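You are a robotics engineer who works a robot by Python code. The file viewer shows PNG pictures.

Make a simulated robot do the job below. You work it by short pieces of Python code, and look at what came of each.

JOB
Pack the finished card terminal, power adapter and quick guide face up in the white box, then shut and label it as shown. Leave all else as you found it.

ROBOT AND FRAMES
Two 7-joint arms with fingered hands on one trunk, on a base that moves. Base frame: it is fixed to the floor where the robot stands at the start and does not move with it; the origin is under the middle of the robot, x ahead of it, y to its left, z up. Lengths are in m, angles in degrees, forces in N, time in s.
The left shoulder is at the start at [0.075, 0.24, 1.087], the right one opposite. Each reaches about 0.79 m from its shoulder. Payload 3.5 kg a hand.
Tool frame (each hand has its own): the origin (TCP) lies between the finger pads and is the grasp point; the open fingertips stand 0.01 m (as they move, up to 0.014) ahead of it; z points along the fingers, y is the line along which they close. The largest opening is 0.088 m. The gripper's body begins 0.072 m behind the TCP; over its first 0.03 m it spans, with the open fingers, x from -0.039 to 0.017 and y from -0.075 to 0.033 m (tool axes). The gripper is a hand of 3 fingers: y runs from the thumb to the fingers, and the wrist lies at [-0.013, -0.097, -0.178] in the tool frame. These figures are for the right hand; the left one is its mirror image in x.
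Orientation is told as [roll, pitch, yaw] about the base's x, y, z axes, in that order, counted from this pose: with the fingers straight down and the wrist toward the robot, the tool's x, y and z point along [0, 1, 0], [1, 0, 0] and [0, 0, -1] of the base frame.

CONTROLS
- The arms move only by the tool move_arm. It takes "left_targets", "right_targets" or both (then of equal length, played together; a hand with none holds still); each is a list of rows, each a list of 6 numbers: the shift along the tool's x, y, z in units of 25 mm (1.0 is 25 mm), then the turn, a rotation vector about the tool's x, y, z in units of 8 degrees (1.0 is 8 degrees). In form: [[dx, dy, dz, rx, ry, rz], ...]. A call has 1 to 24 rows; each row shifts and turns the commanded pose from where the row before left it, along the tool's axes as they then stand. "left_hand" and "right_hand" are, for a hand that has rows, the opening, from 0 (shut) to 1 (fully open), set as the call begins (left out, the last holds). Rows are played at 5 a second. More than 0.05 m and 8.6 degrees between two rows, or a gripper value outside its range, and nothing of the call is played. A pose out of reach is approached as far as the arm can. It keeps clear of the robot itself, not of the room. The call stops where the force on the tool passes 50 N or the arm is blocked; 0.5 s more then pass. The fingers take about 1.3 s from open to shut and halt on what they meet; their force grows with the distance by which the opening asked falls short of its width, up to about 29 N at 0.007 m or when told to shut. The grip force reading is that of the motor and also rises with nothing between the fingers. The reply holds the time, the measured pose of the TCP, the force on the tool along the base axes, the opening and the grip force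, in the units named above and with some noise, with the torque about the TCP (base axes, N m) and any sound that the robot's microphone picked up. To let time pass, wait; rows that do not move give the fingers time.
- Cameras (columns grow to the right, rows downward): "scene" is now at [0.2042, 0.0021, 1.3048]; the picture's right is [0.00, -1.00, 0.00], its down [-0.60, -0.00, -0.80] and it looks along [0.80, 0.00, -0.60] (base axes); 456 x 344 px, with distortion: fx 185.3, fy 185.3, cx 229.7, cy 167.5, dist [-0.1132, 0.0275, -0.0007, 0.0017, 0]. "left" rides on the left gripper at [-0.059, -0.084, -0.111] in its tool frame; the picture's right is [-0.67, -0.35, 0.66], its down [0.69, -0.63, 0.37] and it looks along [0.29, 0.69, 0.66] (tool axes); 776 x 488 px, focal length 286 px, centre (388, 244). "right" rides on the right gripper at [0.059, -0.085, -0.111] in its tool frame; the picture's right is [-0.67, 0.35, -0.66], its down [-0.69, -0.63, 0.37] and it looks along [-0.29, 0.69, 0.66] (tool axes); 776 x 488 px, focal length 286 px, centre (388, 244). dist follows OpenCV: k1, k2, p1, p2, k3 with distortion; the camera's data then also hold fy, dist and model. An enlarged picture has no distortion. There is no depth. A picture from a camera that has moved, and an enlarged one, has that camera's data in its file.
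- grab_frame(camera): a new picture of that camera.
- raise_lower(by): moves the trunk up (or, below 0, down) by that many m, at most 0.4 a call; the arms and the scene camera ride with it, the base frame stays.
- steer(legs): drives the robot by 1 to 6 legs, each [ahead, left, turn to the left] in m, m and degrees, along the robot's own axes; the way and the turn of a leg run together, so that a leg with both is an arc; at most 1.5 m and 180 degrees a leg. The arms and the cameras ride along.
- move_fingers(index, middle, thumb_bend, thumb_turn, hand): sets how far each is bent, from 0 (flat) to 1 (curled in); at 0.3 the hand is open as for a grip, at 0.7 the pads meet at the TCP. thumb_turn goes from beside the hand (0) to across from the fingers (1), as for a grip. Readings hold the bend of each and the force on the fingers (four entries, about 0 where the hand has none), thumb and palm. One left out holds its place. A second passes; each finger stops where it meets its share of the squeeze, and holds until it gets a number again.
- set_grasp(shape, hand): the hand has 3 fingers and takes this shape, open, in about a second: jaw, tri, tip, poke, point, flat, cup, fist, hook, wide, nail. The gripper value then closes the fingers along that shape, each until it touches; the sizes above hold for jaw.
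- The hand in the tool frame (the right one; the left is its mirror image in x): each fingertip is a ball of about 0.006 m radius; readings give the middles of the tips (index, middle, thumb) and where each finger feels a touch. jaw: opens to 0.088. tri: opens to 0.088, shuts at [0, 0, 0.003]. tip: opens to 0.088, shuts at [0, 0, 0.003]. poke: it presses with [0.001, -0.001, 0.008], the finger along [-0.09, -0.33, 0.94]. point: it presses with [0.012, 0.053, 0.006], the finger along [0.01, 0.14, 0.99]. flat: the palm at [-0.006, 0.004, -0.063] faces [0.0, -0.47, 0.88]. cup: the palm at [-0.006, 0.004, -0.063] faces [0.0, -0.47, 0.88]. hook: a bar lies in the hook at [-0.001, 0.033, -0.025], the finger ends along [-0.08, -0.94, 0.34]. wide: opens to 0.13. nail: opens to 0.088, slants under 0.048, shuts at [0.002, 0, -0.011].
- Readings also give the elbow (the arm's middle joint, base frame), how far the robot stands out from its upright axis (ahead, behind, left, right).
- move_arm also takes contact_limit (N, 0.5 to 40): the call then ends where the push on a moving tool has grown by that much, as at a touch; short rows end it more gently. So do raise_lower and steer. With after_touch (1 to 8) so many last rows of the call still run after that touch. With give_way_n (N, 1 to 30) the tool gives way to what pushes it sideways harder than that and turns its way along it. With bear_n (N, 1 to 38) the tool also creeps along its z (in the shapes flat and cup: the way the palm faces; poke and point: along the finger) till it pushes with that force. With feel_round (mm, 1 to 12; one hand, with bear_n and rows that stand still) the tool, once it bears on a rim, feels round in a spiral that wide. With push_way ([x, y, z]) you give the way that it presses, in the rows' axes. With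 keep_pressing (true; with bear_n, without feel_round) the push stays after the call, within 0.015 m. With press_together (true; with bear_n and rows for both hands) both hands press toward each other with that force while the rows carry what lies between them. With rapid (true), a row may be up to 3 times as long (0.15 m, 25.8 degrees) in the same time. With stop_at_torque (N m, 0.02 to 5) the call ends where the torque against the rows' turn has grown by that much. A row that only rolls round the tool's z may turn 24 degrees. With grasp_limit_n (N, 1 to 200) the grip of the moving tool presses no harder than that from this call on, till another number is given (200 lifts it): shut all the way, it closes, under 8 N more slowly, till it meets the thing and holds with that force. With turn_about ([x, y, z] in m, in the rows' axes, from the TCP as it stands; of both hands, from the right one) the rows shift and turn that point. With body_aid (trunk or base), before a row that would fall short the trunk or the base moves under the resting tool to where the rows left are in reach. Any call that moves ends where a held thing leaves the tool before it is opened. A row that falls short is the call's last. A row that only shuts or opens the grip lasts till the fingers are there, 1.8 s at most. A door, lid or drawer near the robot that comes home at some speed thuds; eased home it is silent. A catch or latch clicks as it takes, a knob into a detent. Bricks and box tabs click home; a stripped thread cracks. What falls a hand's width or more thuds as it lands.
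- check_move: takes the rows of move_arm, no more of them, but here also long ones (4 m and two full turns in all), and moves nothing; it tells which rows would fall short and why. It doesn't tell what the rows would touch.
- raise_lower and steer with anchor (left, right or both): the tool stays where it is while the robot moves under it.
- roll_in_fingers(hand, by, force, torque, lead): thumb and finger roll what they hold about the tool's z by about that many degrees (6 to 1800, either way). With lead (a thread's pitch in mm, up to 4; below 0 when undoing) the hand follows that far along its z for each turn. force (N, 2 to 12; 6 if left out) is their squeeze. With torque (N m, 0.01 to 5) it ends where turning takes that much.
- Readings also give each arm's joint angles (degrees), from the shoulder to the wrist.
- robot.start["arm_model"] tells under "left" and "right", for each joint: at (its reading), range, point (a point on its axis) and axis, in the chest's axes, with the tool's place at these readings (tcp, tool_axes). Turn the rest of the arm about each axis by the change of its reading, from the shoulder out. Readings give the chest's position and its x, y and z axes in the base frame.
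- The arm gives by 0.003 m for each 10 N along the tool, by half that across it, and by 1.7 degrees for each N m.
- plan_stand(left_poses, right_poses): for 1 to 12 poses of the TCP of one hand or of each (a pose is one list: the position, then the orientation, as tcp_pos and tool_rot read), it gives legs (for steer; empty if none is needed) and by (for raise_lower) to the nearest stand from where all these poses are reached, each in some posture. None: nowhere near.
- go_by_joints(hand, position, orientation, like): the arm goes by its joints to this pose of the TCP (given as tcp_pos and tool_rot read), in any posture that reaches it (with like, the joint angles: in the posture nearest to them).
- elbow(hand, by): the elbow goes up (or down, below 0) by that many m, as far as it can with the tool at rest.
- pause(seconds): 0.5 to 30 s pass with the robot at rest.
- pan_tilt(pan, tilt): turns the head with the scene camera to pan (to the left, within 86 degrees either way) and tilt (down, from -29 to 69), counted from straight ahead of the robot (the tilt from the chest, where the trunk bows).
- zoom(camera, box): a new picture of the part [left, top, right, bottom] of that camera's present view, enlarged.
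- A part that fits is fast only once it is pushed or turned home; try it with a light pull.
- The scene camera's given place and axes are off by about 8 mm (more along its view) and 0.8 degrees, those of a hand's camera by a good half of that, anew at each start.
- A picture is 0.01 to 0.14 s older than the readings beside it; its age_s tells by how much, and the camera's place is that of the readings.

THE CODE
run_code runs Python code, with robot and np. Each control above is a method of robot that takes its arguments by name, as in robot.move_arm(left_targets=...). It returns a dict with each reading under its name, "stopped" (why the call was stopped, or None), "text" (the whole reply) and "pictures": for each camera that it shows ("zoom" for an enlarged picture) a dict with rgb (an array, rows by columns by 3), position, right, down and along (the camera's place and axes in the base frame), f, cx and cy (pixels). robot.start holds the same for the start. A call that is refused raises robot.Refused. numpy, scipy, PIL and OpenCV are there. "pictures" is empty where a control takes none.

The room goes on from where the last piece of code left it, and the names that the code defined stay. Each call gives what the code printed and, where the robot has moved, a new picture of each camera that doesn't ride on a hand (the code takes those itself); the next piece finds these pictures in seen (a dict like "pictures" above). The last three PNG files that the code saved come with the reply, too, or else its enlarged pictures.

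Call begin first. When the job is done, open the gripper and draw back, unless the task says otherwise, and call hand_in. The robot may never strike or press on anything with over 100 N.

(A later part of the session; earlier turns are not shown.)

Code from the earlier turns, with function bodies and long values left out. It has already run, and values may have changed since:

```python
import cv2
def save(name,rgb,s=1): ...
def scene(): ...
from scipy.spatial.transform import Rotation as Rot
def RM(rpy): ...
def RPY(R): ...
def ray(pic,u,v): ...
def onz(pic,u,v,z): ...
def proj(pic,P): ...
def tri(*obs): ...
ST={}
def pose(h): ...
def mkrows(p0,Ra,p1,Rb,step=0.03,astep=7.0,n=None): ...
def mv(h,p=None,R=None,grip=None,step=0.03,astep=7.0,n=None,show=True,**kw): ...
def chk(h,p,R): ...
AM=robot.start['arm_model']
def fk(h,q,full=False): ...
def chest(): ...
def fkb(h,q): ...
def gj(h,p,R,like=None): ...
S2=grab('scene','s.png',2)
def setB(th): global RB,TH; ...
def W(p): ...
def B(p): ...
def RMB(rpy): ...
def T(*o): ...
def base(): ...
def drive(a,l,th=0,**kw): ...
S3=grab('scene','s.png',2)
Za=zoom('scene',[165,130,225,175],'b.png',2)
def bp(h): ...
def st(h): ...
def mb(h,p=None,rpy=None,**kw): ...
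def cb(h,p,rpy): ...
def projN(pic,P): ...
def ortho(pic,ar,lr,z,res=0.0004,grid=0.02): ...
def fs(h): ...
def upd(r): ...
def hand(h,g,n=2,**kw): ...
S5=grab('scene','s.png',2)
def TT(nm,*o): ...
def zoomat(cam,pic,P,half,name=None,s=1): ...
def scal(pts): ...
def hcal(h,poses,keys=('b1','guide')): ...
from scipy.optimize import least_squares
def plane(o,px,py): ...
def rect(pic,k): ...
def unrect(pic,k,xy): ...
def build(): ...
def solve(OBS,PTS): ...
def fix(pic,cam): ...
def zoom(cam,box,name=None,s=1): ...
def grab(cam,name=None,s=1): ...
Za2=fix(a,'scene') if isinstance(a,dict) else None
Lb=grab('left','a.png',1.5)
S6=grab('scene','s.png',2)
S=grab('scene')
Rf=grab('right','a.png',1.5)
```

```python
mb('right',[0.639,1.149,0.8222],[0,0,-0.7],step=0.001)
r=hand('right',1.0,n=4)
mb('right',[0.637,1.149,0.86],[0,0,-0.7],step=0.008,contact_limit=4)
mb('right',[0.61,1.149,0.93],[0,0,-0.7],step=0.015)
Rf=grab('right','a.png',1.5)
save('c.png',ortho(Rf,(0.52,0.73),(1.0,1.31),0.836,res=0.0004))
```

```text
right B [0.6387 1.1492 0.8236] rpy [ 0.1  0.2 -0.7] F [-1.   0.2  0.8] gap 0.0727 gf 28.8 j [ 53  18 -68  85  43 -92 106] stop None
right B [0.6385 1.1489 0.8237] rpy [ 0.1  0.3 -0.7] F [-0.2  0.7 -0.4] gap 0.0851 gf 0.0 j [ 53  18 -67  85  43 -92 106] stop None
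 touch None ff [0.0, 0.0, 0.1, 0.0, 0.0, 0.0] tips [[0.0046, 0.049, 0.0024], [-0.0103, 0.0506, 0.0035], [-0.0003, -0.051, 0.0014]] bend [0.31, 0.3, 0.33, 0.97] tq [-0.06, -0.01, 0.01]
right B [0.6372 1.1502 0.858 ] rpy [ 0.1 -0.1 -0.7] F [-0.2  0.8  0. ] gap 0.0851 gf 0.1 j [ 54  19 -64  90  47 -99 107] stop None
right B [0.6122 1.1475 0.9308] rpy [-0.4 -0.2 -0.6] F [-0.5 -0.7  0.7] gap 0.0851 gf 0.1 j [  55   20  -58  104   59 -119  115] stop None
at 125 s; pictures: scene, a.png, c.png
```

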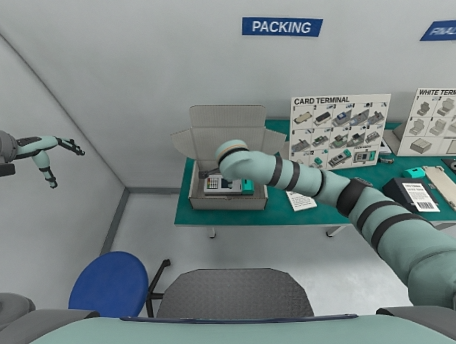

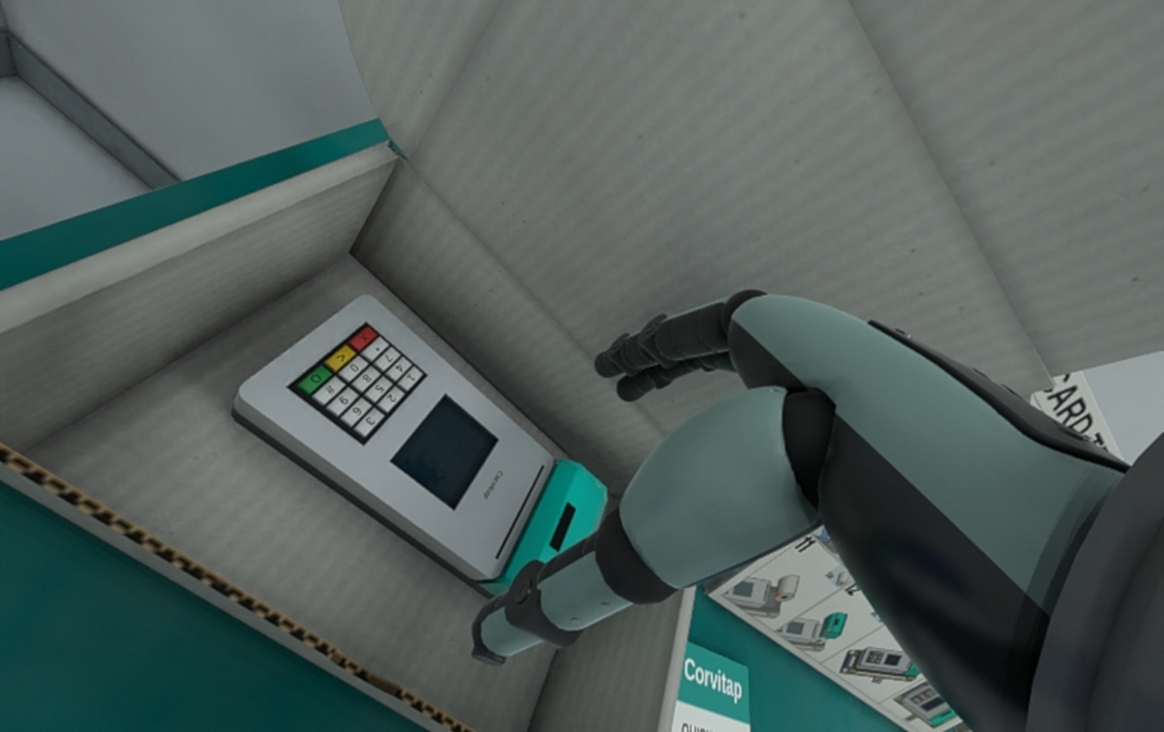

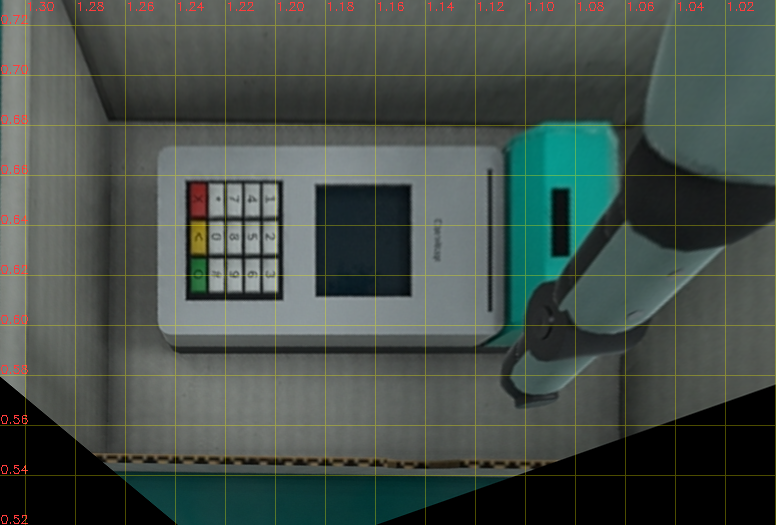

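```python
mb('right',[0.574,1.155,0.94],[0,0,94],grip=0.6)
fs('right')
mb('right',[0.574,1.155,0.822],[0,0,94],step=0.005,contact_limit=2.5)
fs('right')
Rf=grab('right','a.png',1.5)
```

```text
right B [0.573  1.1568 0.9401] rpy [ 0.1 -0.3 94.4] F [-0.4 -0.1 -0.4] gap 0.0517 gf 0.0 j [ 62  34 -59  96 105 -72 -10] stop None
 touch None ff [0.0, 0.0, 0.1, 0.0, 0.0, 0.0] tips [[0.0055, 0.032, 0.0027], [-0.01, 0.0324, 0.0033], [-0.0003, -0.0331, 0.0023]] bend [0.46, 0.46, 0.47, 0.99] tq [-0.01, 0.0, -0.03]
right B [0.5719 1.1546 0.8231] rpy [ 0.3 -0.2 93.8] F [ 0.4  0.6 -0.4] gap 0.0517 gf 0.0 j [ 51  28 -62  83  96 -64 -25] stop None
 touch None ff [0.1, 0.1, 0.1, 0.1, 0.1, 0.1] tips [[0.0055, 0.032, 0.0027], [-0.01, 0.0324, 0.0033], [-0.0003, -0.0331, 0.0023]] bend [0.46, 0.46, 0.47, 0.99] tq [0.02, -0.02, 0.01]
at 134 s; pictures: scene, a.png
```

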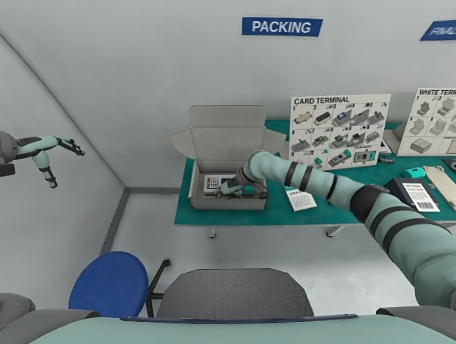

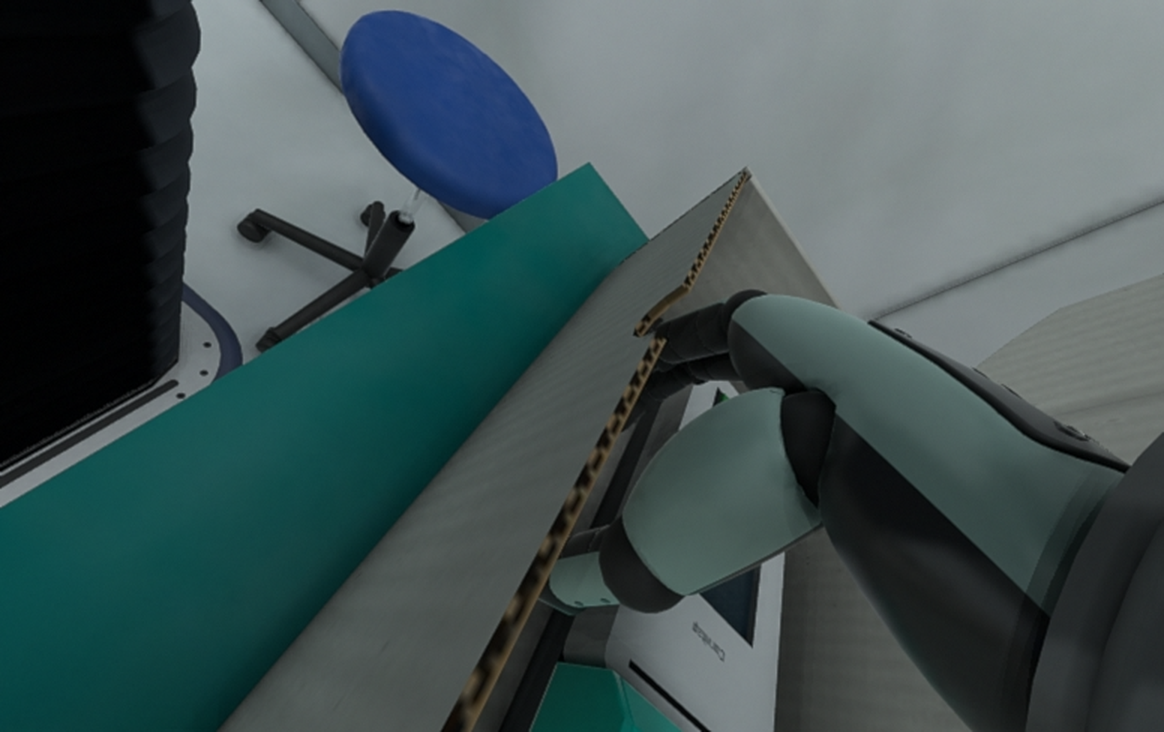

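```python
mb('right',[0.608,1.155,0.822],[0,0,96],step=0.003,contact_limit=5)
fs('right')
p,_=bp('right')
mb('right',[p[0]-0.008,1.155,0.83],[0,0,96],step=0.005)
mb('right',[0.59,1.155,0.95],[0,0,96],step=0.015)
mb('right',[0.56,0.95,1.02],[0,0,30],grip=1)
S=grab('scene');Z=zoomat('scene',S,[0.63,1.157,0.86],55,'b.png',2)
save('c.png',np.hstack([ortho(Z,(0.52,0.73),(1.0,1.31),0.836,res=0.0005),ortho(Z,(0.52,0.73),(1.0,1.31),0.882,res=0.0005)]))
```

```text
right B [0.6093 1.1531 0.8219] rpy [ 0.3  0.7 95.8] F [-1.1  0.6  0.5] gap 0.0525 gf 0.0 j [ 55  23 -60  71 103 -68 -35] stop None
 touch [None, None, [-0.0063, -0.0378, -0.0122]] ff [0.1, 0.1, 0.0, 0.1, 1.7, 0.0] tips [[0.0055, 0.032, 0.0027], [-0.0086, 0.0318, 0.0037], [-0.0001, -0.033, 0.0032]] bend [0.46, 0.46, 0.46, 1.0] tq [0.0, 0.01, -0.07]
right B [0.6014 1.155  0.8299] rpy [-0.4 -0.1 95.7] F [-0.6  0.1  0.3] gap 0.0526 gf 0.1 j [ 54  25 -60  75 101 -67 -32] stop None
right B [0.5893 1.1559 0.9499] rpy [ 0.  -0.1 96.2] F [ 1.  -0.3 -0.7] gap 0.0526 gf 0.1 j [ 64  33 -59  92 109 -75 -15] stop None
right B [0.5615 0.9496 1.0212] rpy [ 0.  -0.1 30.1] F [ 0.1 -0.7 -0.2] gap 0.0823 gf 0.0 j [ 52  77 -50 133  80 -71  63] stop None
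at 143 s; pictures: scene, b.png, c.png
```

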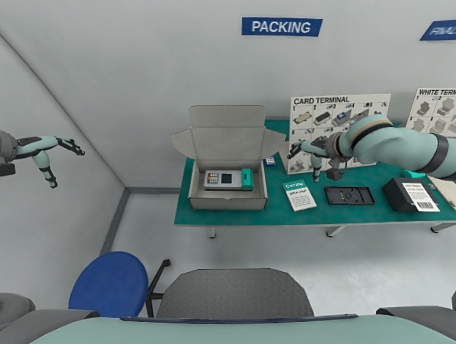

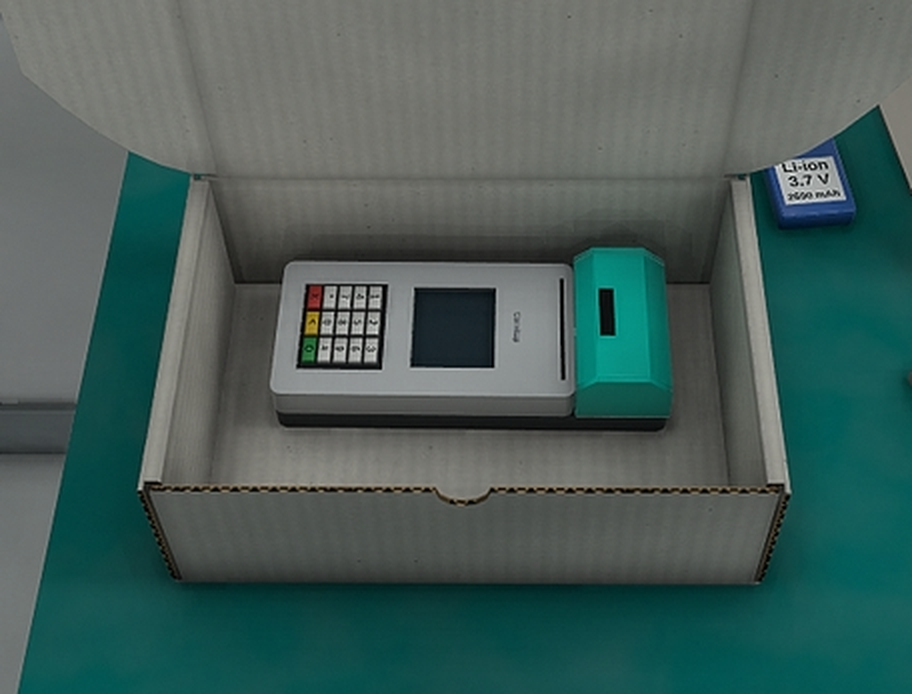

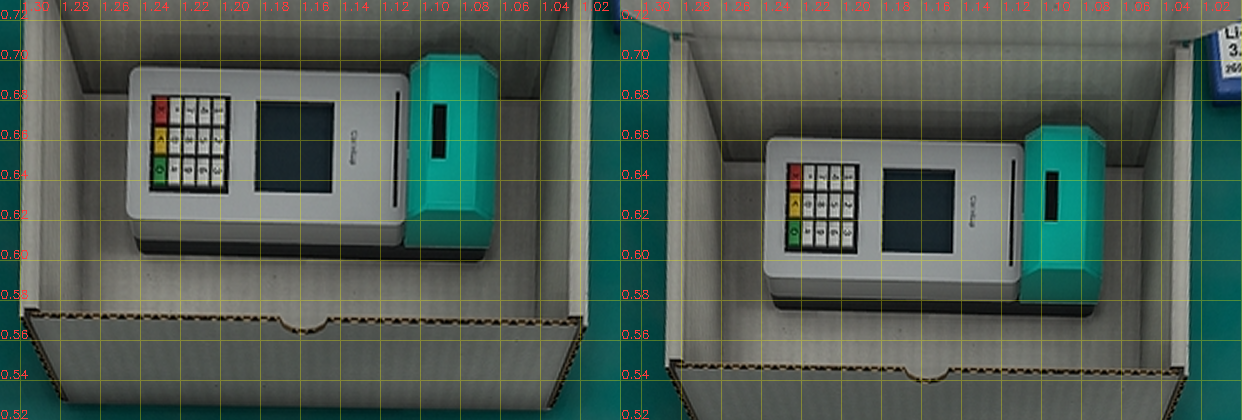

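```python
TT('labTR',(Za,2,475,173),(Za2,2,257,125));TT('labBR',(Za,2,447,231),(Za2,2,249,165))
TT('prong',(Za,2,569,226),(Za2,2,331,161));TT('prong',(Za,2,559,243),(Za2,2,330,174))
TT('shellBR',(Za,2,660,327),(Za2,2,438,233))
TT('b1TL',(S2,2,320,225),(S6,2,582,194));TT('b1TR',(S2,2,510,211),(S6,2,781,187),(S3,2,339,227))
TT('b2TL',(S2,2,572,202),(S3,2,418,210),(S6,2,834,176));
for nm,p,u,v in [('b1BR',Za2,226,580),('b2BL',Za2,550,485),('b1foot',Za,269,388),('b2foot',Za2,467,206),('back',Za,600,170)]: print(nm,B(onz(p,u/2,v/2,0.801)))
save('c.png',np.hstack([ortho(Za,(0.92,1.08),(0.38,0.56),0.83,res=0.0003),ortho(Za2,(0.92,1.08),(0.38,0.56),0.83,res=0.0003)]))
```

```text
labTR [1.0177 0.4532 0.8268] [0.0002, 0.0002]
labBR [0.9884 0.4601 0.8243] [0.0004, 0.0004]
prong [1.0009 0.4194 0.8165] [0.0011, 0.0011]
prong [0.9895 0.4217 0.8175] [0.0008, 0.0008]
shellBR [0.9367 0.3818 0.8224] [0.0004, 0.0004]
b1TL [0.8435 0.9291 1.0662] [0.0, 0.0]
b1TR [0.8913 0.5121 1.0647] [0.0016, 0.0006, 0.0015]
b2TL [0.9469 0.3568 1.064 ] [0.0008, 0.0021, 0.0014]
b1BR [0.7413 0.4955 0.801 ]
b2BL [0.794  0.3581 0.801 ]
b1foot [0.9328 0.5178 0.801 ]
b2foot [0.9874 0.3562 0.801 ]
back [1.0519 0.4141 0.801 ]
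at 143 s; pictures: c.png
```

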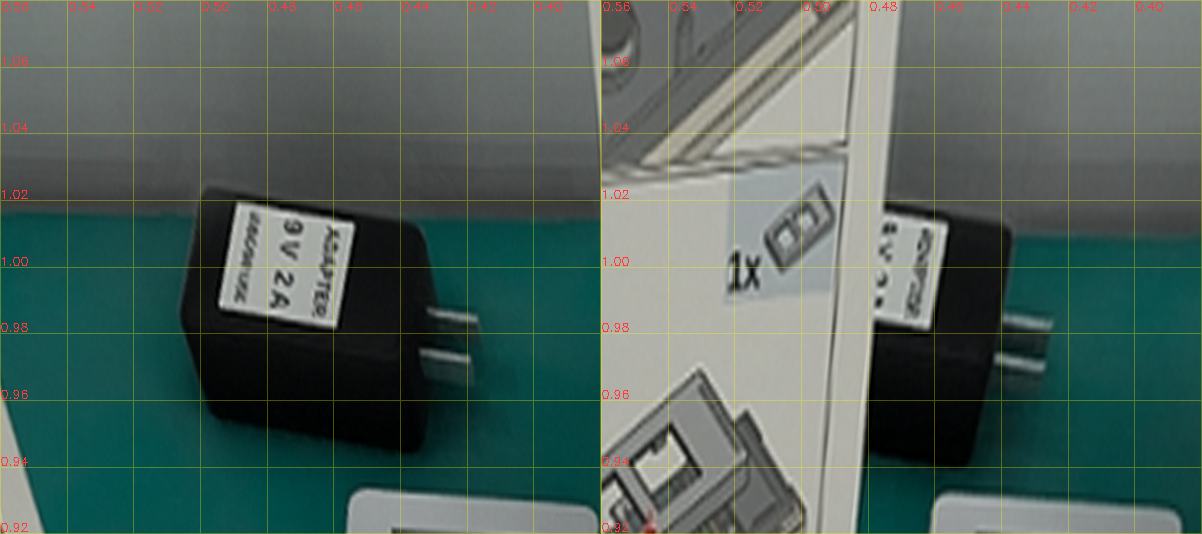

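```python
mb('left',[0.53,1.45,1.08],[0,0,-10])
mb('right',[0.52,0.80,1.08],[0,0,30])
drive(0.13,0.14)
r=upd(robot.raise_lower(by=-0.12));print(r['stopped'],B(r['chest position']),r['chest axes'],r['stands out'],r['trunk travel left (down, up)'])
st('left');st('right')
cb('right',[0.47,-0.25,1.0],[0,0,110])
```

```text
left B [0.529  1.452  1.0806] rpy [  0.   -0.1 -10. ] F [0.3 0.1 0.4] gap 0.0876 gf 0.2 j [ 32 108 -26 138  90 -59  66] stop None
right B [0.5204 0.7986 1.0775] rpy [ 0.  -0.1 30.1] F [ 0.2 -0.8  0.3] gap 0.0823 gf 0.0 j [ 41 118 -46 131 116 -37   9] stop None
base (array([0.1308, 0.1383]), 0.5) None
None [0.1658 0.1393 1.0954] [[0.936, 0.2862, -0.205], [-0.2923, 0.9563, 0.0004], [0.1962, 0.0595, 0.9788]] [0.446, 0.246, 0.485, 0.557] [-0.177, 0.278]
left B [0.5094 0.4515 0.9606] rpy [ 0.2  0.1 -9.9] F [-0.6 -0.  -0.5] gap 0.0876 gf 0.1 j [ 20 147 -23 144  76 -14  72] stop None
right B [ 0.5028 -0.1998  0.9591] rpy [-0.1 -0.1 30.5] F [-0.4  0.  -1. ] gap 0.0823 gf 0.1 j [ 51 134 -53 138 128 -28  -5] stop None
right hand would fall short: row 7, 8 (row 7: joint 1, 3, 5 at its end (1 is at the shoulder); short by 0.005 m and 5.0 degrees; another posture of the arm reaches the last pose; with body_aid the robot looks for a place from which the rows are in reach)
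right fingertips at the last pose, as now bent (base frame): [[0.491, -0.071, 0.995], [0.501, -0.061, 0.995], [0.553, -0.147, 0.997]]
at 153 s; pictures: scene
```

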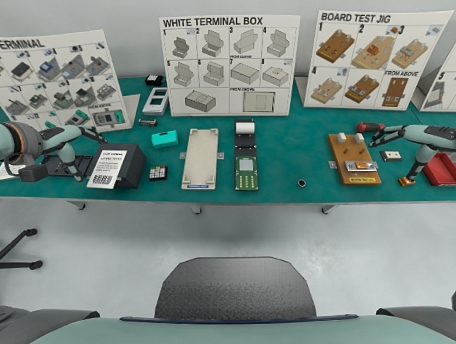

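```python
mb('left',[0.56,0.45,1.06],[0,0,-10])
mb('right',[0.56,-0.2,1.06],[0,0,30])
def gb(h,p,rpy,like=None):
    try: return gj(h,W(p),RMB(rpy) if np.ndim(rpy)==1 else RB@rpy,like)
    except robot.Refused as e: print('refused',e)
gb('right',[0.52,-0.15,1.02],[0,0,95],like=[40,60,-20,110,120,-105,-20])
Rg=grab('right','a.png',1.5)
```

```text
left B [0.5608 0.4492 1.0597] rpy [-0.3  0.3 -9.8] F [-0.1 -0.6  0.2] gap 0.0876 gf 0.1 j [ 30 132  -7 127 125 -50  45] stop None
right B [ 0.5584 -0.1998  1.0601] rpy [-0.1  0.  30. ] F [ 0.5 -0.5 -0.2] gap 0.0823 gf 0.0 j [ 51 125 -31 121 142 -56   7] stop None
right B [ 0.5183 -0.1498  1.0207] rpy [ 0.  -0.3 95.1] F [ 0.6  0.3 -0.6] gap 0.0823 gf 0.0 j [  39   87   -4  114  163 -107  -18] stop None
at 158 s; pictures: scene, a.png
```

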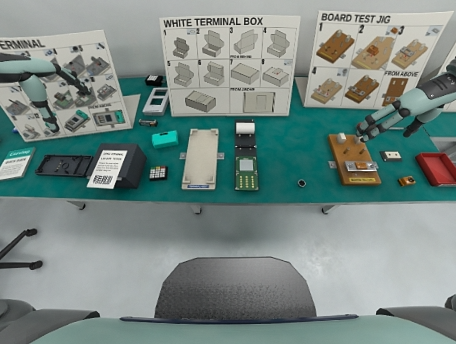

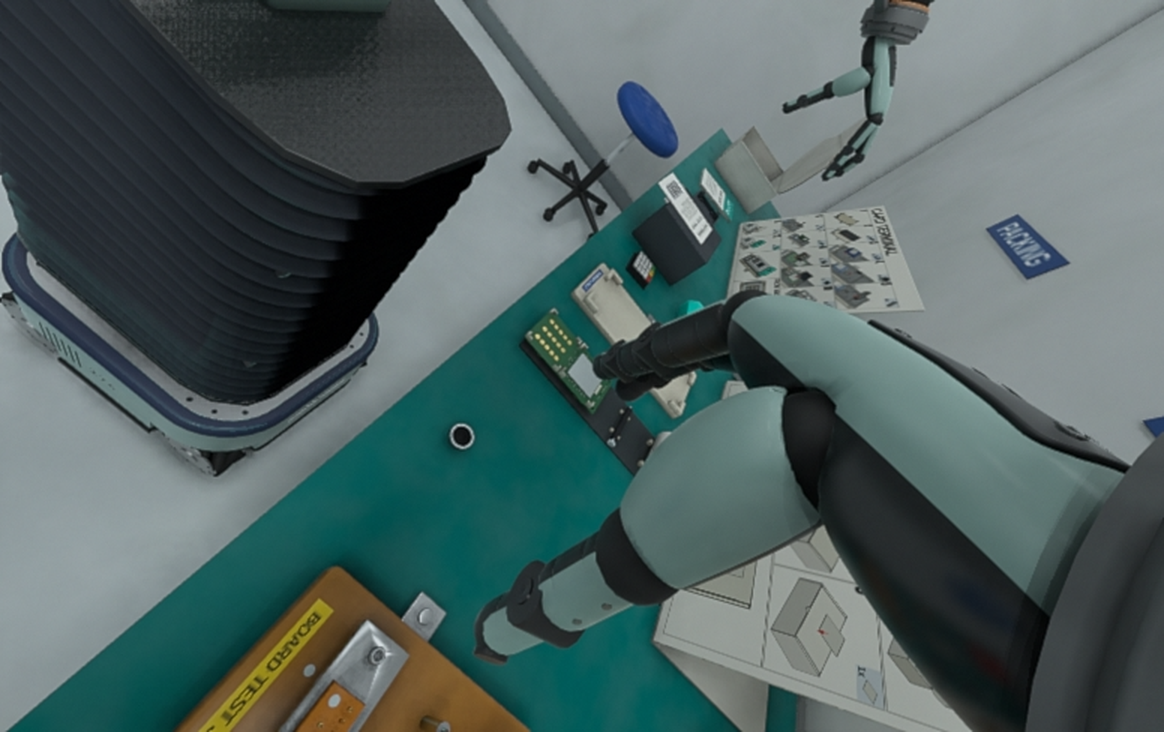

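```python
S7=grab('scene')
TT('plateR',(S7,1,272,257),(Rg,1.5,405,183));TT('plateL',(S7,1,196,257),(Rg,1.5,503,148));print(base())
def seg_pts(P0,P1,n=40): return np.linspace(P0,P1,n)
def quad(o,px,py,n=45):
    o,px,py=map(np.array,(o,px,py));return np.array([o+s*(px-o)+t*(py-o) for s in np.linspace(0,1,n) for t in np.linspace(0,1,n)])
OB={'b1':quad([0.8913,0.5121,1.0655],[0.8435,0.9291,1.0662],[0.7413,0.4955,0.801]),'b2':quad([0.9469,0.3568,1.064],[0.945,-0.06,1.064],[0.794,0.358,0.801]),
'printer':quad([0.50,0.36,0.89],[0.50,0.52,0.89],[0.66,0.36,0.89],15),'wall':quad([1.065,0.2,0.8],[1.065,0.7,0.8],[1.065,0.2,1.3],40)}
def dseg(Q,A,Bq):
    d=Bq-A;t=np.clip((Q-A)@d/max(d@d,1e-9),0,1);return np.linalg.norm(Q-A-t[:,None]*d,axis=1).min()
def caps(h,q,c=None,C=None):
    if c is None: c,C=chest()
    P,Rt,pts,_=fk(h,q,True);f=lambda x:B(c+C@x);sx=1 if h=='right' else -1
    t=lambda v:f(P+Rt@np.array(v))
    return {'upper':(f(pts[1]),f(pts[3]),0.058),'fore':(f(pts[3]),f(pts[5]),0.048),'wrist':(f(pts[5]),t([-0.011*sx,-0.05,-0.105]),0.042),'cam':(t([0.059*sx,-0.085,-0.111]),t([0.066*sx,-0.103,-0.128]),0.02),'palm':(t([-0.005*sx,-0.04,-0.095]),t([-0.003*sx,0.02,-0.07]),0.024),'fing':(t([0,0.025,-0.06]),t([0,0.045,0]),0.018)}
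def clear(h,q=None,c=None,C=None,top=3):
    q=ST[h+'_joint angles'] if q is None else q
    o=[(round(dseg(Q,A,Bq)-r,3),k,n) for k,(A,Bq,r) in caps(h,q,c,C).items() for n,Q in OB.items()]
    return [(float(a),b,c_) for a,b,c_ in sorted(o)[:top]]
LIM=np.array(AM['left']['range'])
def ik(h,p,R,q0,c=None,C=None,w=0.002):
    if c is None: c,C=chest()
    Pt=C.T@(W(p)-c);Rt=C.T@R;q0=np.array(q0,float)
    def f(q):
        P,Rq=fk(h,q);return np.r_[(P-Pt)*10,Rot.from_matrix(Rt.T@Rq).as_rotvec(),w*np.radians(q-q0)]
    s=least_squares(f,np.clip(q0,LIM[:,0]+1,LIM[:,1]-1),bounds=(LIM[:,0],LIM[:,1]));return s.x,np.linalg.norm(s.fun[:6])
c0,C0=chest();(a0,l0),_=base()
for ra,rl in[(0.26,0.14),(0.29,0.14),(0.29,0.08)]:
  cc=c0+W([ra-a0,rl-l0,0])
  for q0 in([60,10,0,60,0,-60,0],[60,40,-40,60,90,-60,60],[60,60,-90,60,120,-60,60],[60,20,-60,60,60,-60,60]):
    q,e=ik('left',[1.003,0.47,0.815],RMB([12,0,-10]),q0,cc,C0);print(ra,rl,q.round(),round(e,3),caps('left',q,cc,C0)['upper'][1],caps('left',q,cc,C0)['fore'][1],clear('left',q,cc,C0))
```

```text
plateR [0.3301 0.0585 0.844 ] [0.0005, 0.0005]
plateL [0.3297 0.2232 0.8381] [0.0007, 0.0007]
(array([0.1307, 0.1387]), 0.5)
0.26 0.14 [ 69.  19.  19.  42.  24. -73.  -2.] 0.0 [0.6201 0.4209 0.9663] [0.9032 0.4625 0.9916] [(0.001, 'fing', 'wall'), (0.004, 'fore', 'b1'), (0.019, 'upper', 'printer')]
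0.26 0.14 [ 75.  42. -52.  43.  72. -57.  19.] 0.0 [0.6196 0.496  1.0231] [0.9032 0.4626 0.9916] [(-0.009, 'fore', 'b1'), (0.001, 'fing', 'wall'), (0.021, 'palm', 'wall')]
0.26 0.14 [ 87.  46. -89.  43.  95. -43.  22.] 0.0 [0.629  0.4967 1.0703] [0.9032 0.4626 0.9916] [(-0.008, 'fore', 'b1'), (0.001, 'fing', 'wall'), (0.021, 'palm', 'wall')]
0.26 0.14 [ 75.  42. -50.  43.  72. -58.  19.] 0.0 [0.6194 0.4955 1.0215] [0.9032 0.4626 0.9916] [(-0.009, 'fore', 'b1'), (0.001, 'fing', 'wall'), (0.021, 'palm', 'wall')]
0.29 0.14 [ 61.  15.  22.  58.  26. -83.   0.] 0.0 [0.6273 0.416  0.9264] [0.9033 0.4625 0.9916] [(-0.022, 'upper', 'printer'), (-0.012, 'fore', 'printer'), (0.001, 'fing', 'wall')]
0.29 0.14 [ 70.  49. -50.  59.  69. -62.  30.] 0.0 [0.6261 0.5346 1.0147] [0.9032 0.4626 0.9916] [(-0.018, 'fore', 'b1'), (0.001, 'fing', 'wall'), (0.021, 'palm', 'wall')]
0.29 0.14 [ 86.  54. -87.  59.  84. -45.  35.] 0.0 [0.6397 0.5353 1.08  ] [0.9032 0.4626 0.9916] [(-0.016, 'fore', 'b1'), (0.001, 'fing', 'wall'), (0.021, 'palm', 'wall')]
0.29 0.14 [ 70.  49. -51.  59.  70. -62.  30.] 0.0 [0.6263 0.5351 1.0165] [0.9032 0.4626 0.9916] [(-0.018, 'fore', 'b1'), (0.001, 'fing', 'wall'), (0.021, 'palm', 'wall')]
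0.29 0.08 [ 62.  22.  23.  52.  30. -80.  -6.] 0.0 [0.6298 0.3898 0.9416] [0.9033 0.4625 0.9916] [(-0.006, 'upper', 'printer'), (0.001, 'fing', 'wall'), (0.004, 'fore', 'printer')]
0.29 0.08 [ 68.  51. -48.  52.  75. -58.  17.] 0.0 [0.6182 0.4876 1.0179] [0.9032 0.4626 0.9916] [(-0.008, 'fore', 'b1'), (0.001, 'fing', 'wall'), (0.021, 'palm', 'wall')]
0.29 0.08 [ 83.  57. -85.  53.  93. -42.  20.] 0.0 [0.6297 0.4896 1.0752] [0.9032 0.4626 0.9916] [(-0.007, 'fore', 'b1'), (0.001, 'fing', 'wall'), (0.021, 'palm', 'wall')]
0.29 0.08 [ 68.  51. -48.  52.  75. -58.  17.] 0.0 [0.6182 0.4876 1.0179] [0.9032 0.4626 0.9916] [(-0.008, 'fore', 'b1'), (0.001, 'fing', 'wall'), (0.021, 'palm', 'wall')]
at 158 s; pictures: none, as the robot has not moved
```

```python
TT('sign',(S2,2,261,110),(S3,2,82,118),(S6,2,484,35))
def chest_at(ra,rl,th):
    (a0,l0),h0=base();c0,C0=chest();Rz=Rot.from_euler('z',th-h0,degrees=True).as_matrix()
    return W([ra,rl,0])+Rz@(c0-W([a0,l0,0])),Rz@C0
for ra,rl,th in[(0.235,0.10,-15),(0.235,0.06,-15),(0.235,0.06,-22)]:
  cc,CC=chest_at(ra,rl,th)
  for q0 in([60,30,0,60,30,-60,0],[60,50,-40,60,90,-60,60],[60,60,-90,60,120,-60,60]):
    for p in ([1.003,0.47,0.815],[1.0,0.47,0.88],[0.9,0.47,0.88]):
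      q,e=ik('left',p,RMB([15,0,-10]),q0,cc,CC);print(ra,rl,th,p,q.round(),round(e,3),caps('left',q,cc,CC)['upper'][1].round(3),clear('left',q,cc,CC))
```

```text
sign [1.0774 1.0986 1.2589] [0.0004, 0.0004, 0.0002]
0.235 0.1 -15 [1.003, 0.47, 0.815] [ 50.  42.  14.  54.  44. -77.   3.] 0.0 [0.62  0.422 0.944] [(-0.003, 'upper', 'printer'), (0.001, 'fing', 'wall'), (0.007, 'fore', 'printer')]
0.235 0.1 -15 [1.0, 0.47, 0.88] [ 53.  44.  17.  60.  47. -89.   7.] 0.0 [0.629 0.423 0.961] [(0.004, 'fing', 'wall'), (0.011, 'fore', 'b1'), (0.013, 'upper', 'printer')]
0.235 0.1 -15 [0.9, 0.47, 0.88] [  35.   38.   27.   93.   57. -110.   20.] 0.0 [0.562 0.446 0.892] [(-0.051, 'upper', 'printer'), (-0.04, 'fore', 'printer'), (0.003, 'wrist', 'b1')]
0.235 0.1 -15 [1.003, 0.47, 0.815] [ 58.  67. -45.  55.  76. -54.  20.] 0.0 [0.619 0.486 1.032] [(0.0, 'fore', 'b1'), (0.001, 'fing', 'wall'), (0.019, 'cam', 'b2')]
0.235 0.1 -15 [1.0, 0.47, 0.88] [ 61.  72. -42.  61.  80. -64.  23.] 0.0 [0.615 0.499 1.059] [(0.004, 'fing', 'wall'), (0.007, 'fore', 'b1'), (0.017, 'wrist', 'b1')]
0.235 0.1 -15 [0.9, 0.47, 0.88] [ 43.  92. -41.  94.  78. -59.  44.] 0.0 [0.539 0.565 1.108] [(0.003, 'wrist', 'b1'), (0.028, 'palm', 'b1'), (0.046, 'fore', 'b1')]
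0.235 0.1 -15 [1.003, 0.47, 0.815] [ 76.  72. -85.  55.  91. -39.  23.] 0.0 [0.632 0.481 1.086] [(0.001, 'fing', 'wall'), (0.002, 'fore', 'b1'), (0.019, 'cam', 'b2')]
0.235 0.1 -15 [1.0, 0.47, 0.88] [ 80.  78. -81.  61.  93. -48.  24.] 0.0 [0.621 0.495 1.116] [(0.004, 'fing', 'wall'), (0.007, 'fore', 'b1'), (0.017, 'wrist', 'b1')]
0.235 0.1 -15 [0.9, 0.47, 0.88] [ 71.  97. -76.  95.  78. -49.  47.] 0.0 [0.547 0.556 1.149] [(0.003, 'wrist', 'b1'), (0.028, 'palm', 'b1'), (0.046, 'fore', 'b1')]
0.235 0.06 -15 [1.003, 0.47, 0.815] [ 51.  46.  15.  47.  46. -73.  -4.] 0.0 [0.622 0.396 0.96 ] [(0.001, 'fing', 'wall'), (0.012, 'upper', 'printer'), (0.016, 'fore', 'b1')]
0.235 0.06 -15 [1.0, 0.47, 0.88] [ 54.  48.  18.  54.  49. -85.   1.] 0.0 [0.628 0.4   0.975] [(0.004, 'fing', 'wall'), (0.011, 'fore', 'b1'), (0.017, 'wrist', 'b1')]
0.235 0.06 -15 [0.9, 0.47, 0.88] [  32.   44.   28.   89.   60. -105.   15.] 0.0 [0.554 0.433 0.906] [(-0.041, 'upper', 'printer'), (-0.031, 'fore', 'printer'), (0.003, 'wrist', 'b1')]
0.235 0.06 -15 [1.003, 0.47, 0.815] [ 57.  67. -42.  48.  81. -52.   9.] 0.0 [0.617 0.448 1.031] [(0.001, 'fing', 'wall'), (0.007, 'fore', 'b1'), (0.019, 'cam', 'b2')]
0.235 0.06 -15 [1.0, 0.47, 0.88] [ 60.  73. -40.  54.  84. -61.  14.] 0.0 [0.612 0.463 1.059] [(0.004, 'fing', 'wall'), (0.009, 'fore', 'b1'), (0.017, 'wrist', 'b1')]
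0.235 0.06 -15 [0.9, 0.47, 0.88] [ 41.  95. -42.  89.  83. -52.  35.] 0.0 [0.529 0.531 1.119] [(0.003, 'wrist', 'b1'), (0.028, 'palm', 'b1'), (0.046, 'fore', 'b1')]
0.235 0.06 -15 [1.003, 0.47, 0.815] [ 73.  73. -81.  48. 100. -38.   9.] 0.0 [0.628 0.445 1.078] [(0.001, 'fing', 'wall'), (0.008, 'fore', 'b1'), (0.019, 'cam', 'b2')]
0.235 0.06 -15 [1.0, 0.47, 0.88] [ 78.  79. -79.  55. 100. -46.  13.] 0.0 [0.617 0.46  1.112] [(0.004, 'fing', 'wall'), (0.01, 'fore', 'b1'), (0.017, 'wrist', 'b1')]
0.235 0.06 -15 [0.9, 0.47, 0.88] [ 69.  99. -77.  90.  83. -43.  36.] 0.0 [0.537 0.521 1.153] [(0.003, 'wrist', 'b1'), (0.028, 'palm', 'b1'), (0.046, 'fore', 'b1')]
0.235 0.06 -22 [1.003, 0.47, 0.815] [ 39.  50.  24.  55.  50. -76.  -2.] 0.0 [0.624 0.396 0.944] [(-0.004, 'upper', 'printer'), (0.001, 'fing', 'wall'), (0.006, 'fore', 'printer')]
0.235 0.06 -22 [1.0, 0.47, 0.88] [ 42.  52.  28.  61.  53. -89.   2.] 0.0 [0.633 0.398 0.96 ] [(0.004, 'fing', 'wall'), (0.011, 'fore', 'b1'), (0.013, 'upper', 'printer')]
0.235 0.06 -22 [0.9, 0.47, 0.88] [  24.   45.   40.   92.   63. -108.   14.] 0.0 [0.561 0.42  0.897] [(-0.05, 'upper', 'printer'), (-0.04, 'fore', 'printer'), (0.003, 'wrist', 'b1')]
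0.235 0.06 -22 [1.003, 0.47, 0.815] [ 44.  78. -38.  55.  85. -48.  12.] 0.0 [0.62  0.457 1.046] [(0.001, 'fing', 'wall'), (0.006, 'fore', 'b1'), (0.019, 'cam', 'b2')]
0.235 0.06 -22 [1.0, 0.47, 0.88] [ 45.  84. -36.  61.  90. -56.  15.] 0.0 [0.613 0.469 1.078] [(0.004, 'fing', 'wall'), (0.009, 'fore', 'b1'), (0.017, 'wrist', 'b1')]
0.235 0.06 -22 [0.9, 0.47, 0.88] [  1.  79.  16.  91.  78. -72.  29.] 0.0 [0.521 0.524 1.034] [(0.003, 'wrist', 'b1'), (0.028, 'palm', 'b1'), (0.046, 'fore', 'b1')]
0.235 0.06 -22 [1.003, 0.47, 0.815] [ 64.  85. -80.  56. 101. -33.  11.] 0.0 [0.634 0.448 1.095] [(0.001, 'fing', 'wall'), (0.008, 'fore', 'b1'), (0.019, 'cam', 'b2')]
0.235 0.06 -22 [1.0, 0.47, 0.88] [ 70.  91. -78.  62. 102. -42.  13.] 0.0 [0.621 0.46  1.128] [(0.004, 'fing', 'wall'), (0.01, 'fore', 'b1'), (0.017, 'wrist', 'b1')]
0.235 0.06 -22 [0.9, 0.47, 0.88] [ 65. 110. -82.  94.  84. -34.  36.] 0.0 [0.545 0.502 1.181] [(0.003, 'wrist', 'b1'), (0.028, 'palm', 'b1'), (0.046, 'fore', 'b1')]
at 158 s; pictures: none, as the robot has not moved
```

```python
drive(0.15,0.05,-15)
drive(0.232,0.05,-15,contact_limit=8)
st('left');st('right')
q,e=ik('left',[0.72,0.42,1.0],RMB([12,0,-5]),[40,100,-50,110,80,-60,50]);print(q,e,clear('left',q))
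gb('left',[0.72,0.42,1.0],[12,0,-5],like=q)
print(B(ST['left_elbow']),clear('left'))
upd(robot.pan_tilt(pan=45,tilt=25))
La=grab('left','a.png',1.5)
S8=grab('scene','s.png',2)
```

```text
base (array([0.1397, 0.0511]), -15.5) None
base (array([0.2318, 0.0533]), -14.8) None
left B [0.7274 0.2357 1.0585] rpy [ -0.4   0.  -25. ] F [ 0.  -0.2 -0.1] gap 0.0876 gf 0.2 j [ 30 132  -8 128 124 -50  45] stop None
right B [ 0.5299 -0.3331  1.0212] rpy [ 0.2 -0.1 79.7] F [-0.8 -0.1  0.6] gap 0.0823 gf 0.1 j [  38   88   -3  114  163 -107  -18] stop None
[ 56.7068 138.8247 -57.3817 130.7337  96.6404 -45.6275  50.3938] 4.487657909190273e-06 [(0.1, 'fing', 'b1'), (0.12, 'fing', 'b2'), (0.134, 'fing', 'printer')]
left B [0.7197 0.4201 0.9992] rpy [11.9 -0.1 -5. ] F [-0.3 -0.4 -0.3] gap 0.0876 gf 0.0 j [ 55 140 -56 131  97 -43  50] stop None
[0.363  0.4921 1.2826] [(0.103, 'fing', 'b1'), (0.124, 'fing', 'b2'), (0.133, 'fing', 'printer')]
at 166 s; pictures: scene, a.png, s.png
```

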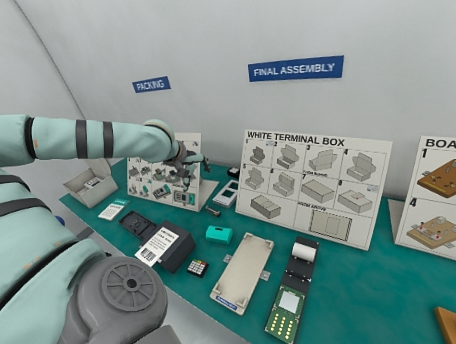

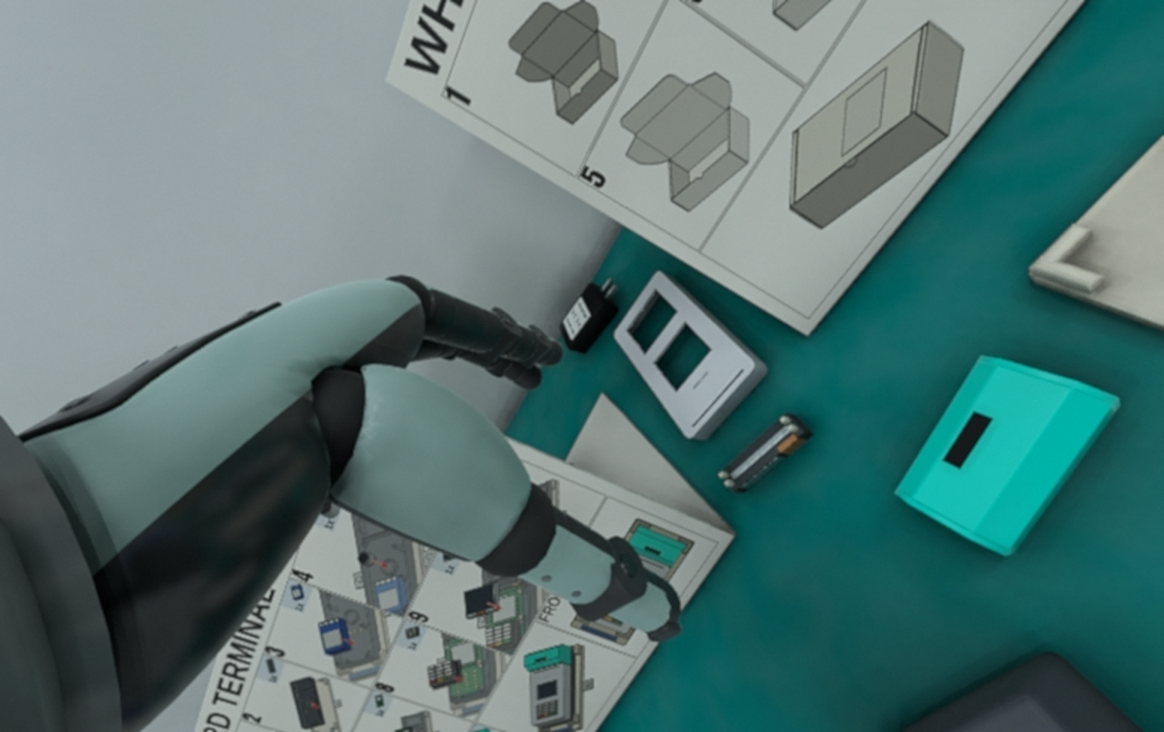

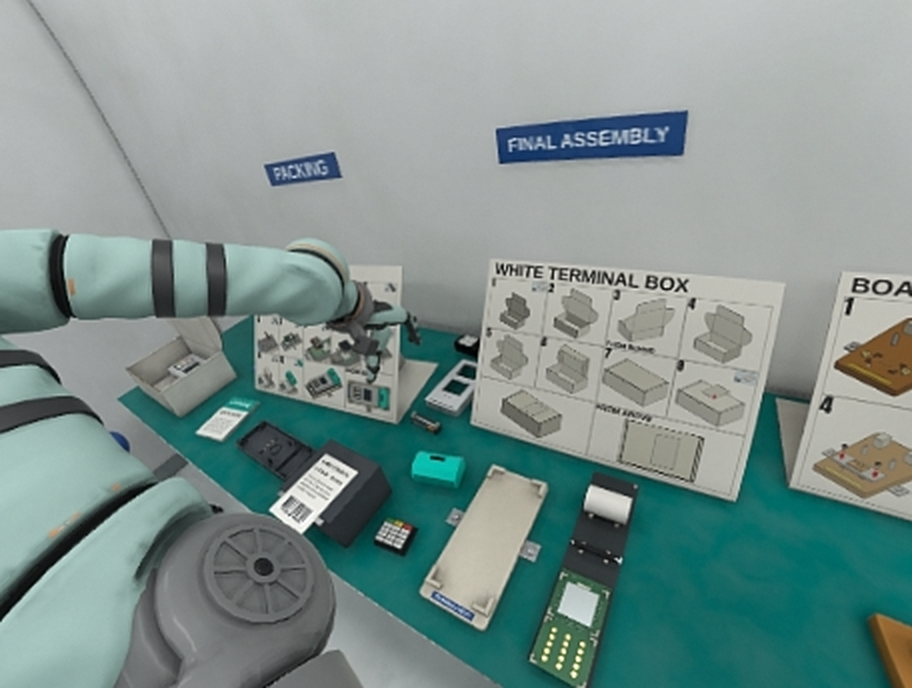

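```python
def overlay(pic,h,name,s=2):
    im=cv2.resize(pic['rgb'],None,fx=s,fy=s,interpolation=cv2.INTER_CUBIC)
    for k,(A,Bq,r) in caps(h,ST[h+'_joint angles']).items():
        for P in (A,Bq):
            d=(W(P)-pic['position'])@pic['along']
            if d<0.05: continue
            u,v=proj(pic,W(P))*s;cv2.circle(im,(int(u),int(v)),int(r/d*pic['f']*s),(255,0,0),1);cv2.circle(im,(int(u),int(v)),2,(255,0,0),-1)
    save(name,im)
Z=zoomat('scene',S8,[0.65,0.41,1.1],60);overlay(Z,'left','a.png')
from scipy.optimize import minimize
q=np.array(ST['left_joint angles']);PATH=[]
for aa,zz in [(0.78,0.98),(0.83,0.96),(0.88,0.94),(0.92,0.92),(0.96,0.90),(1.0,0.88)]:
    best=None
    for ll in (0.44,0.45,0.46,0.47):
        for ro in (6,10,14,18):
            q1,e=ik('left',[aa,ll,zz],RMB([ro,0,-10]),q);cl=[x for x in clear('left',q1,top=6) if x[2]!='wall']
            if best is None or cl[0][0]>best[0]: best=(cl[0][0],ll,ro,q1,cl[:2],e)
    q=best[3];print(aa,zz,best[1:3],q.round(),best[4:]);PATH.append(([aa,best[1],zz],[best[2],0,-10]))
```

```text
0.78 0.98 (0.44, 6) [ 57. 127. -60. 114. 108. -42.  29.] ([(0.058, 'fing', 'b1'), (0.08, 'fing', 'b2')], np.float64(6.879564777245012e-06))
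0.83 0.96 (0.44, 10) [ 57. 115. -58. 105.  98. -49.  36.] ([(0.058, 'fing', 'b2'), (0.06, 'palm', 'b1')], np.float64(2.843964783909595e-06))
0.88 0.94 (0.44, 14) [ 60. 103. -57.  95.  91. -56.  37.] ([(0.043, 'palm', 'b2'), (0.045, 'wrist', 'b1')], np.float64(1.8188540048283087e-06))
0.92 0.92 (0.44, 18) [ 63.  94. -58.  86.  85. -59.  37.] ([(0.039, 'palm', 'b2'), (0.04, 'wrist', 'b1')], np.float64(1.1379567965276252e-06))
0.96 0.9 (0.46, 18) [ 64.  85. -58.  71.  87. -56.  25.] ([(0.026, 'cam', 'b2'), (0.028, 'wrist', 'b1')], np.float64(3.3446719641357136e-06))
1.0 0.88 (0.47, 18) [ 68.  74. -57.  51.  89. -54.  12.] ([(0.013, 'cam', 'b2'), (0.019, 'fore', 'b1')], np.float64(5.246680585483519e-06))
at 166 s; pictures: a.png
```

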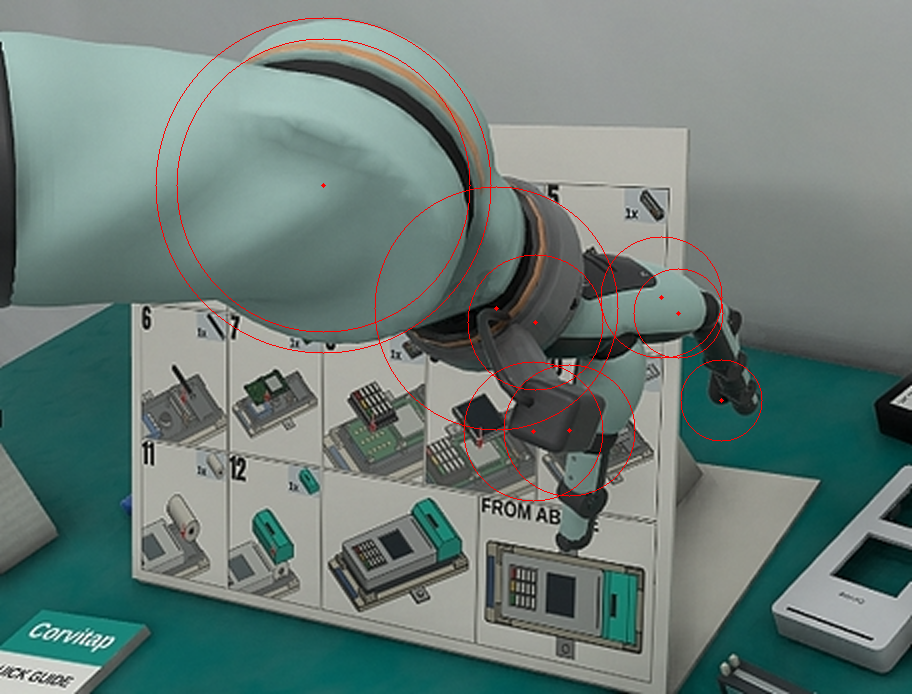

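```python
for p,e in PATH[:5]:
    r=mb('left',p,e,grip=0.8,step=0.012,contact_limit=4);print('   ',B(ST['left_elbow']),clear('left'),B(ST['chest position']))
    if r['stopped'] or clear('left')[0][0]<0.008: break
La2=grab('left','a.png',1.5)
Z1=zoomat('left',La2,[1.0,0.47,0.82],130,'b.png',1)
```

```text
left B [0.7806 0.4396 0.981 ] rpy [ 6.2  0.  -9.9] F [-0.1 -0.1 -0.4] gap 0.0721 gf 0.0 j [ 56 128 -60 114 108 -41  29] stop None
    [0.4162 0.5147 1.2484] [(0.058, 'fing', 'b1'), (0.083, 'fing', 'b2'), (0.084, 'palm', 'b1')] [0.264  0.0412 1.0963]
left B [0.8296 0.4395 0.9601] rpy [  9.7   0.3 -10. ] F [ 0.3  0.9 -0.6] gap 0.0721 gf 0.1 j [ 53 116 -54 106  99 -48  35] stop None
    [0.4631 0.5239 1.2089] [(0.059, 'fing', 'b2'), (0.06, 'fing', 'b1'), (0.06, 'palm', 'b1')] [0.2644 0.0412 1.0963]
left B [0.8793 0.4422 0.939 ] rpy [14.2  0.  -9.9] F [ 0.2 -0.1 -0.2] gap 0.0721 gf 0.1 j [ 55 104 -52  96  91 -56  38] stop None
    [0.5083 0.5208 1.1653] [(0.045, 'palm', 'b2'), (0.047, 'fing', 'b2'), (0.049, 'wrist', 'b1')] [0.2635 0.0394 1.0975]
left B [0.9198 0.4389 0.9205] rpy [ 17.9   0.2 -10. ] F [-0.2 -0.5 -0.4] gap 0.0721 gf 0.2 j [ 58  94 -52  88  84 -61  37] stop None
    [0.5434 0.5062 1.1263] [(0.035, 'palm', 'b2'), (0.044, 'wrist', 'b1'), (0.044, 'wrist', 'b2')] [0.2638 0.0393 1.0975]
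left B [0.9599 0.459  0.9015] rpy [ 18.1  -0.1 -10. ] F [ 0.1  0.2 -0.2] gap 0.0721 gf 0.0 j [ 60  85 -52  72  85 -58  26] stop None
    [0.572  0.487  1.0995] [(0.029, 'cam', 'b2'), (0.029, 'wrist', 'b1'), (0.041, 'fore', 'b1')] [0.2638 0.0393 1.0975]
at 179 s; pictures: scene, a.png, b.png
```

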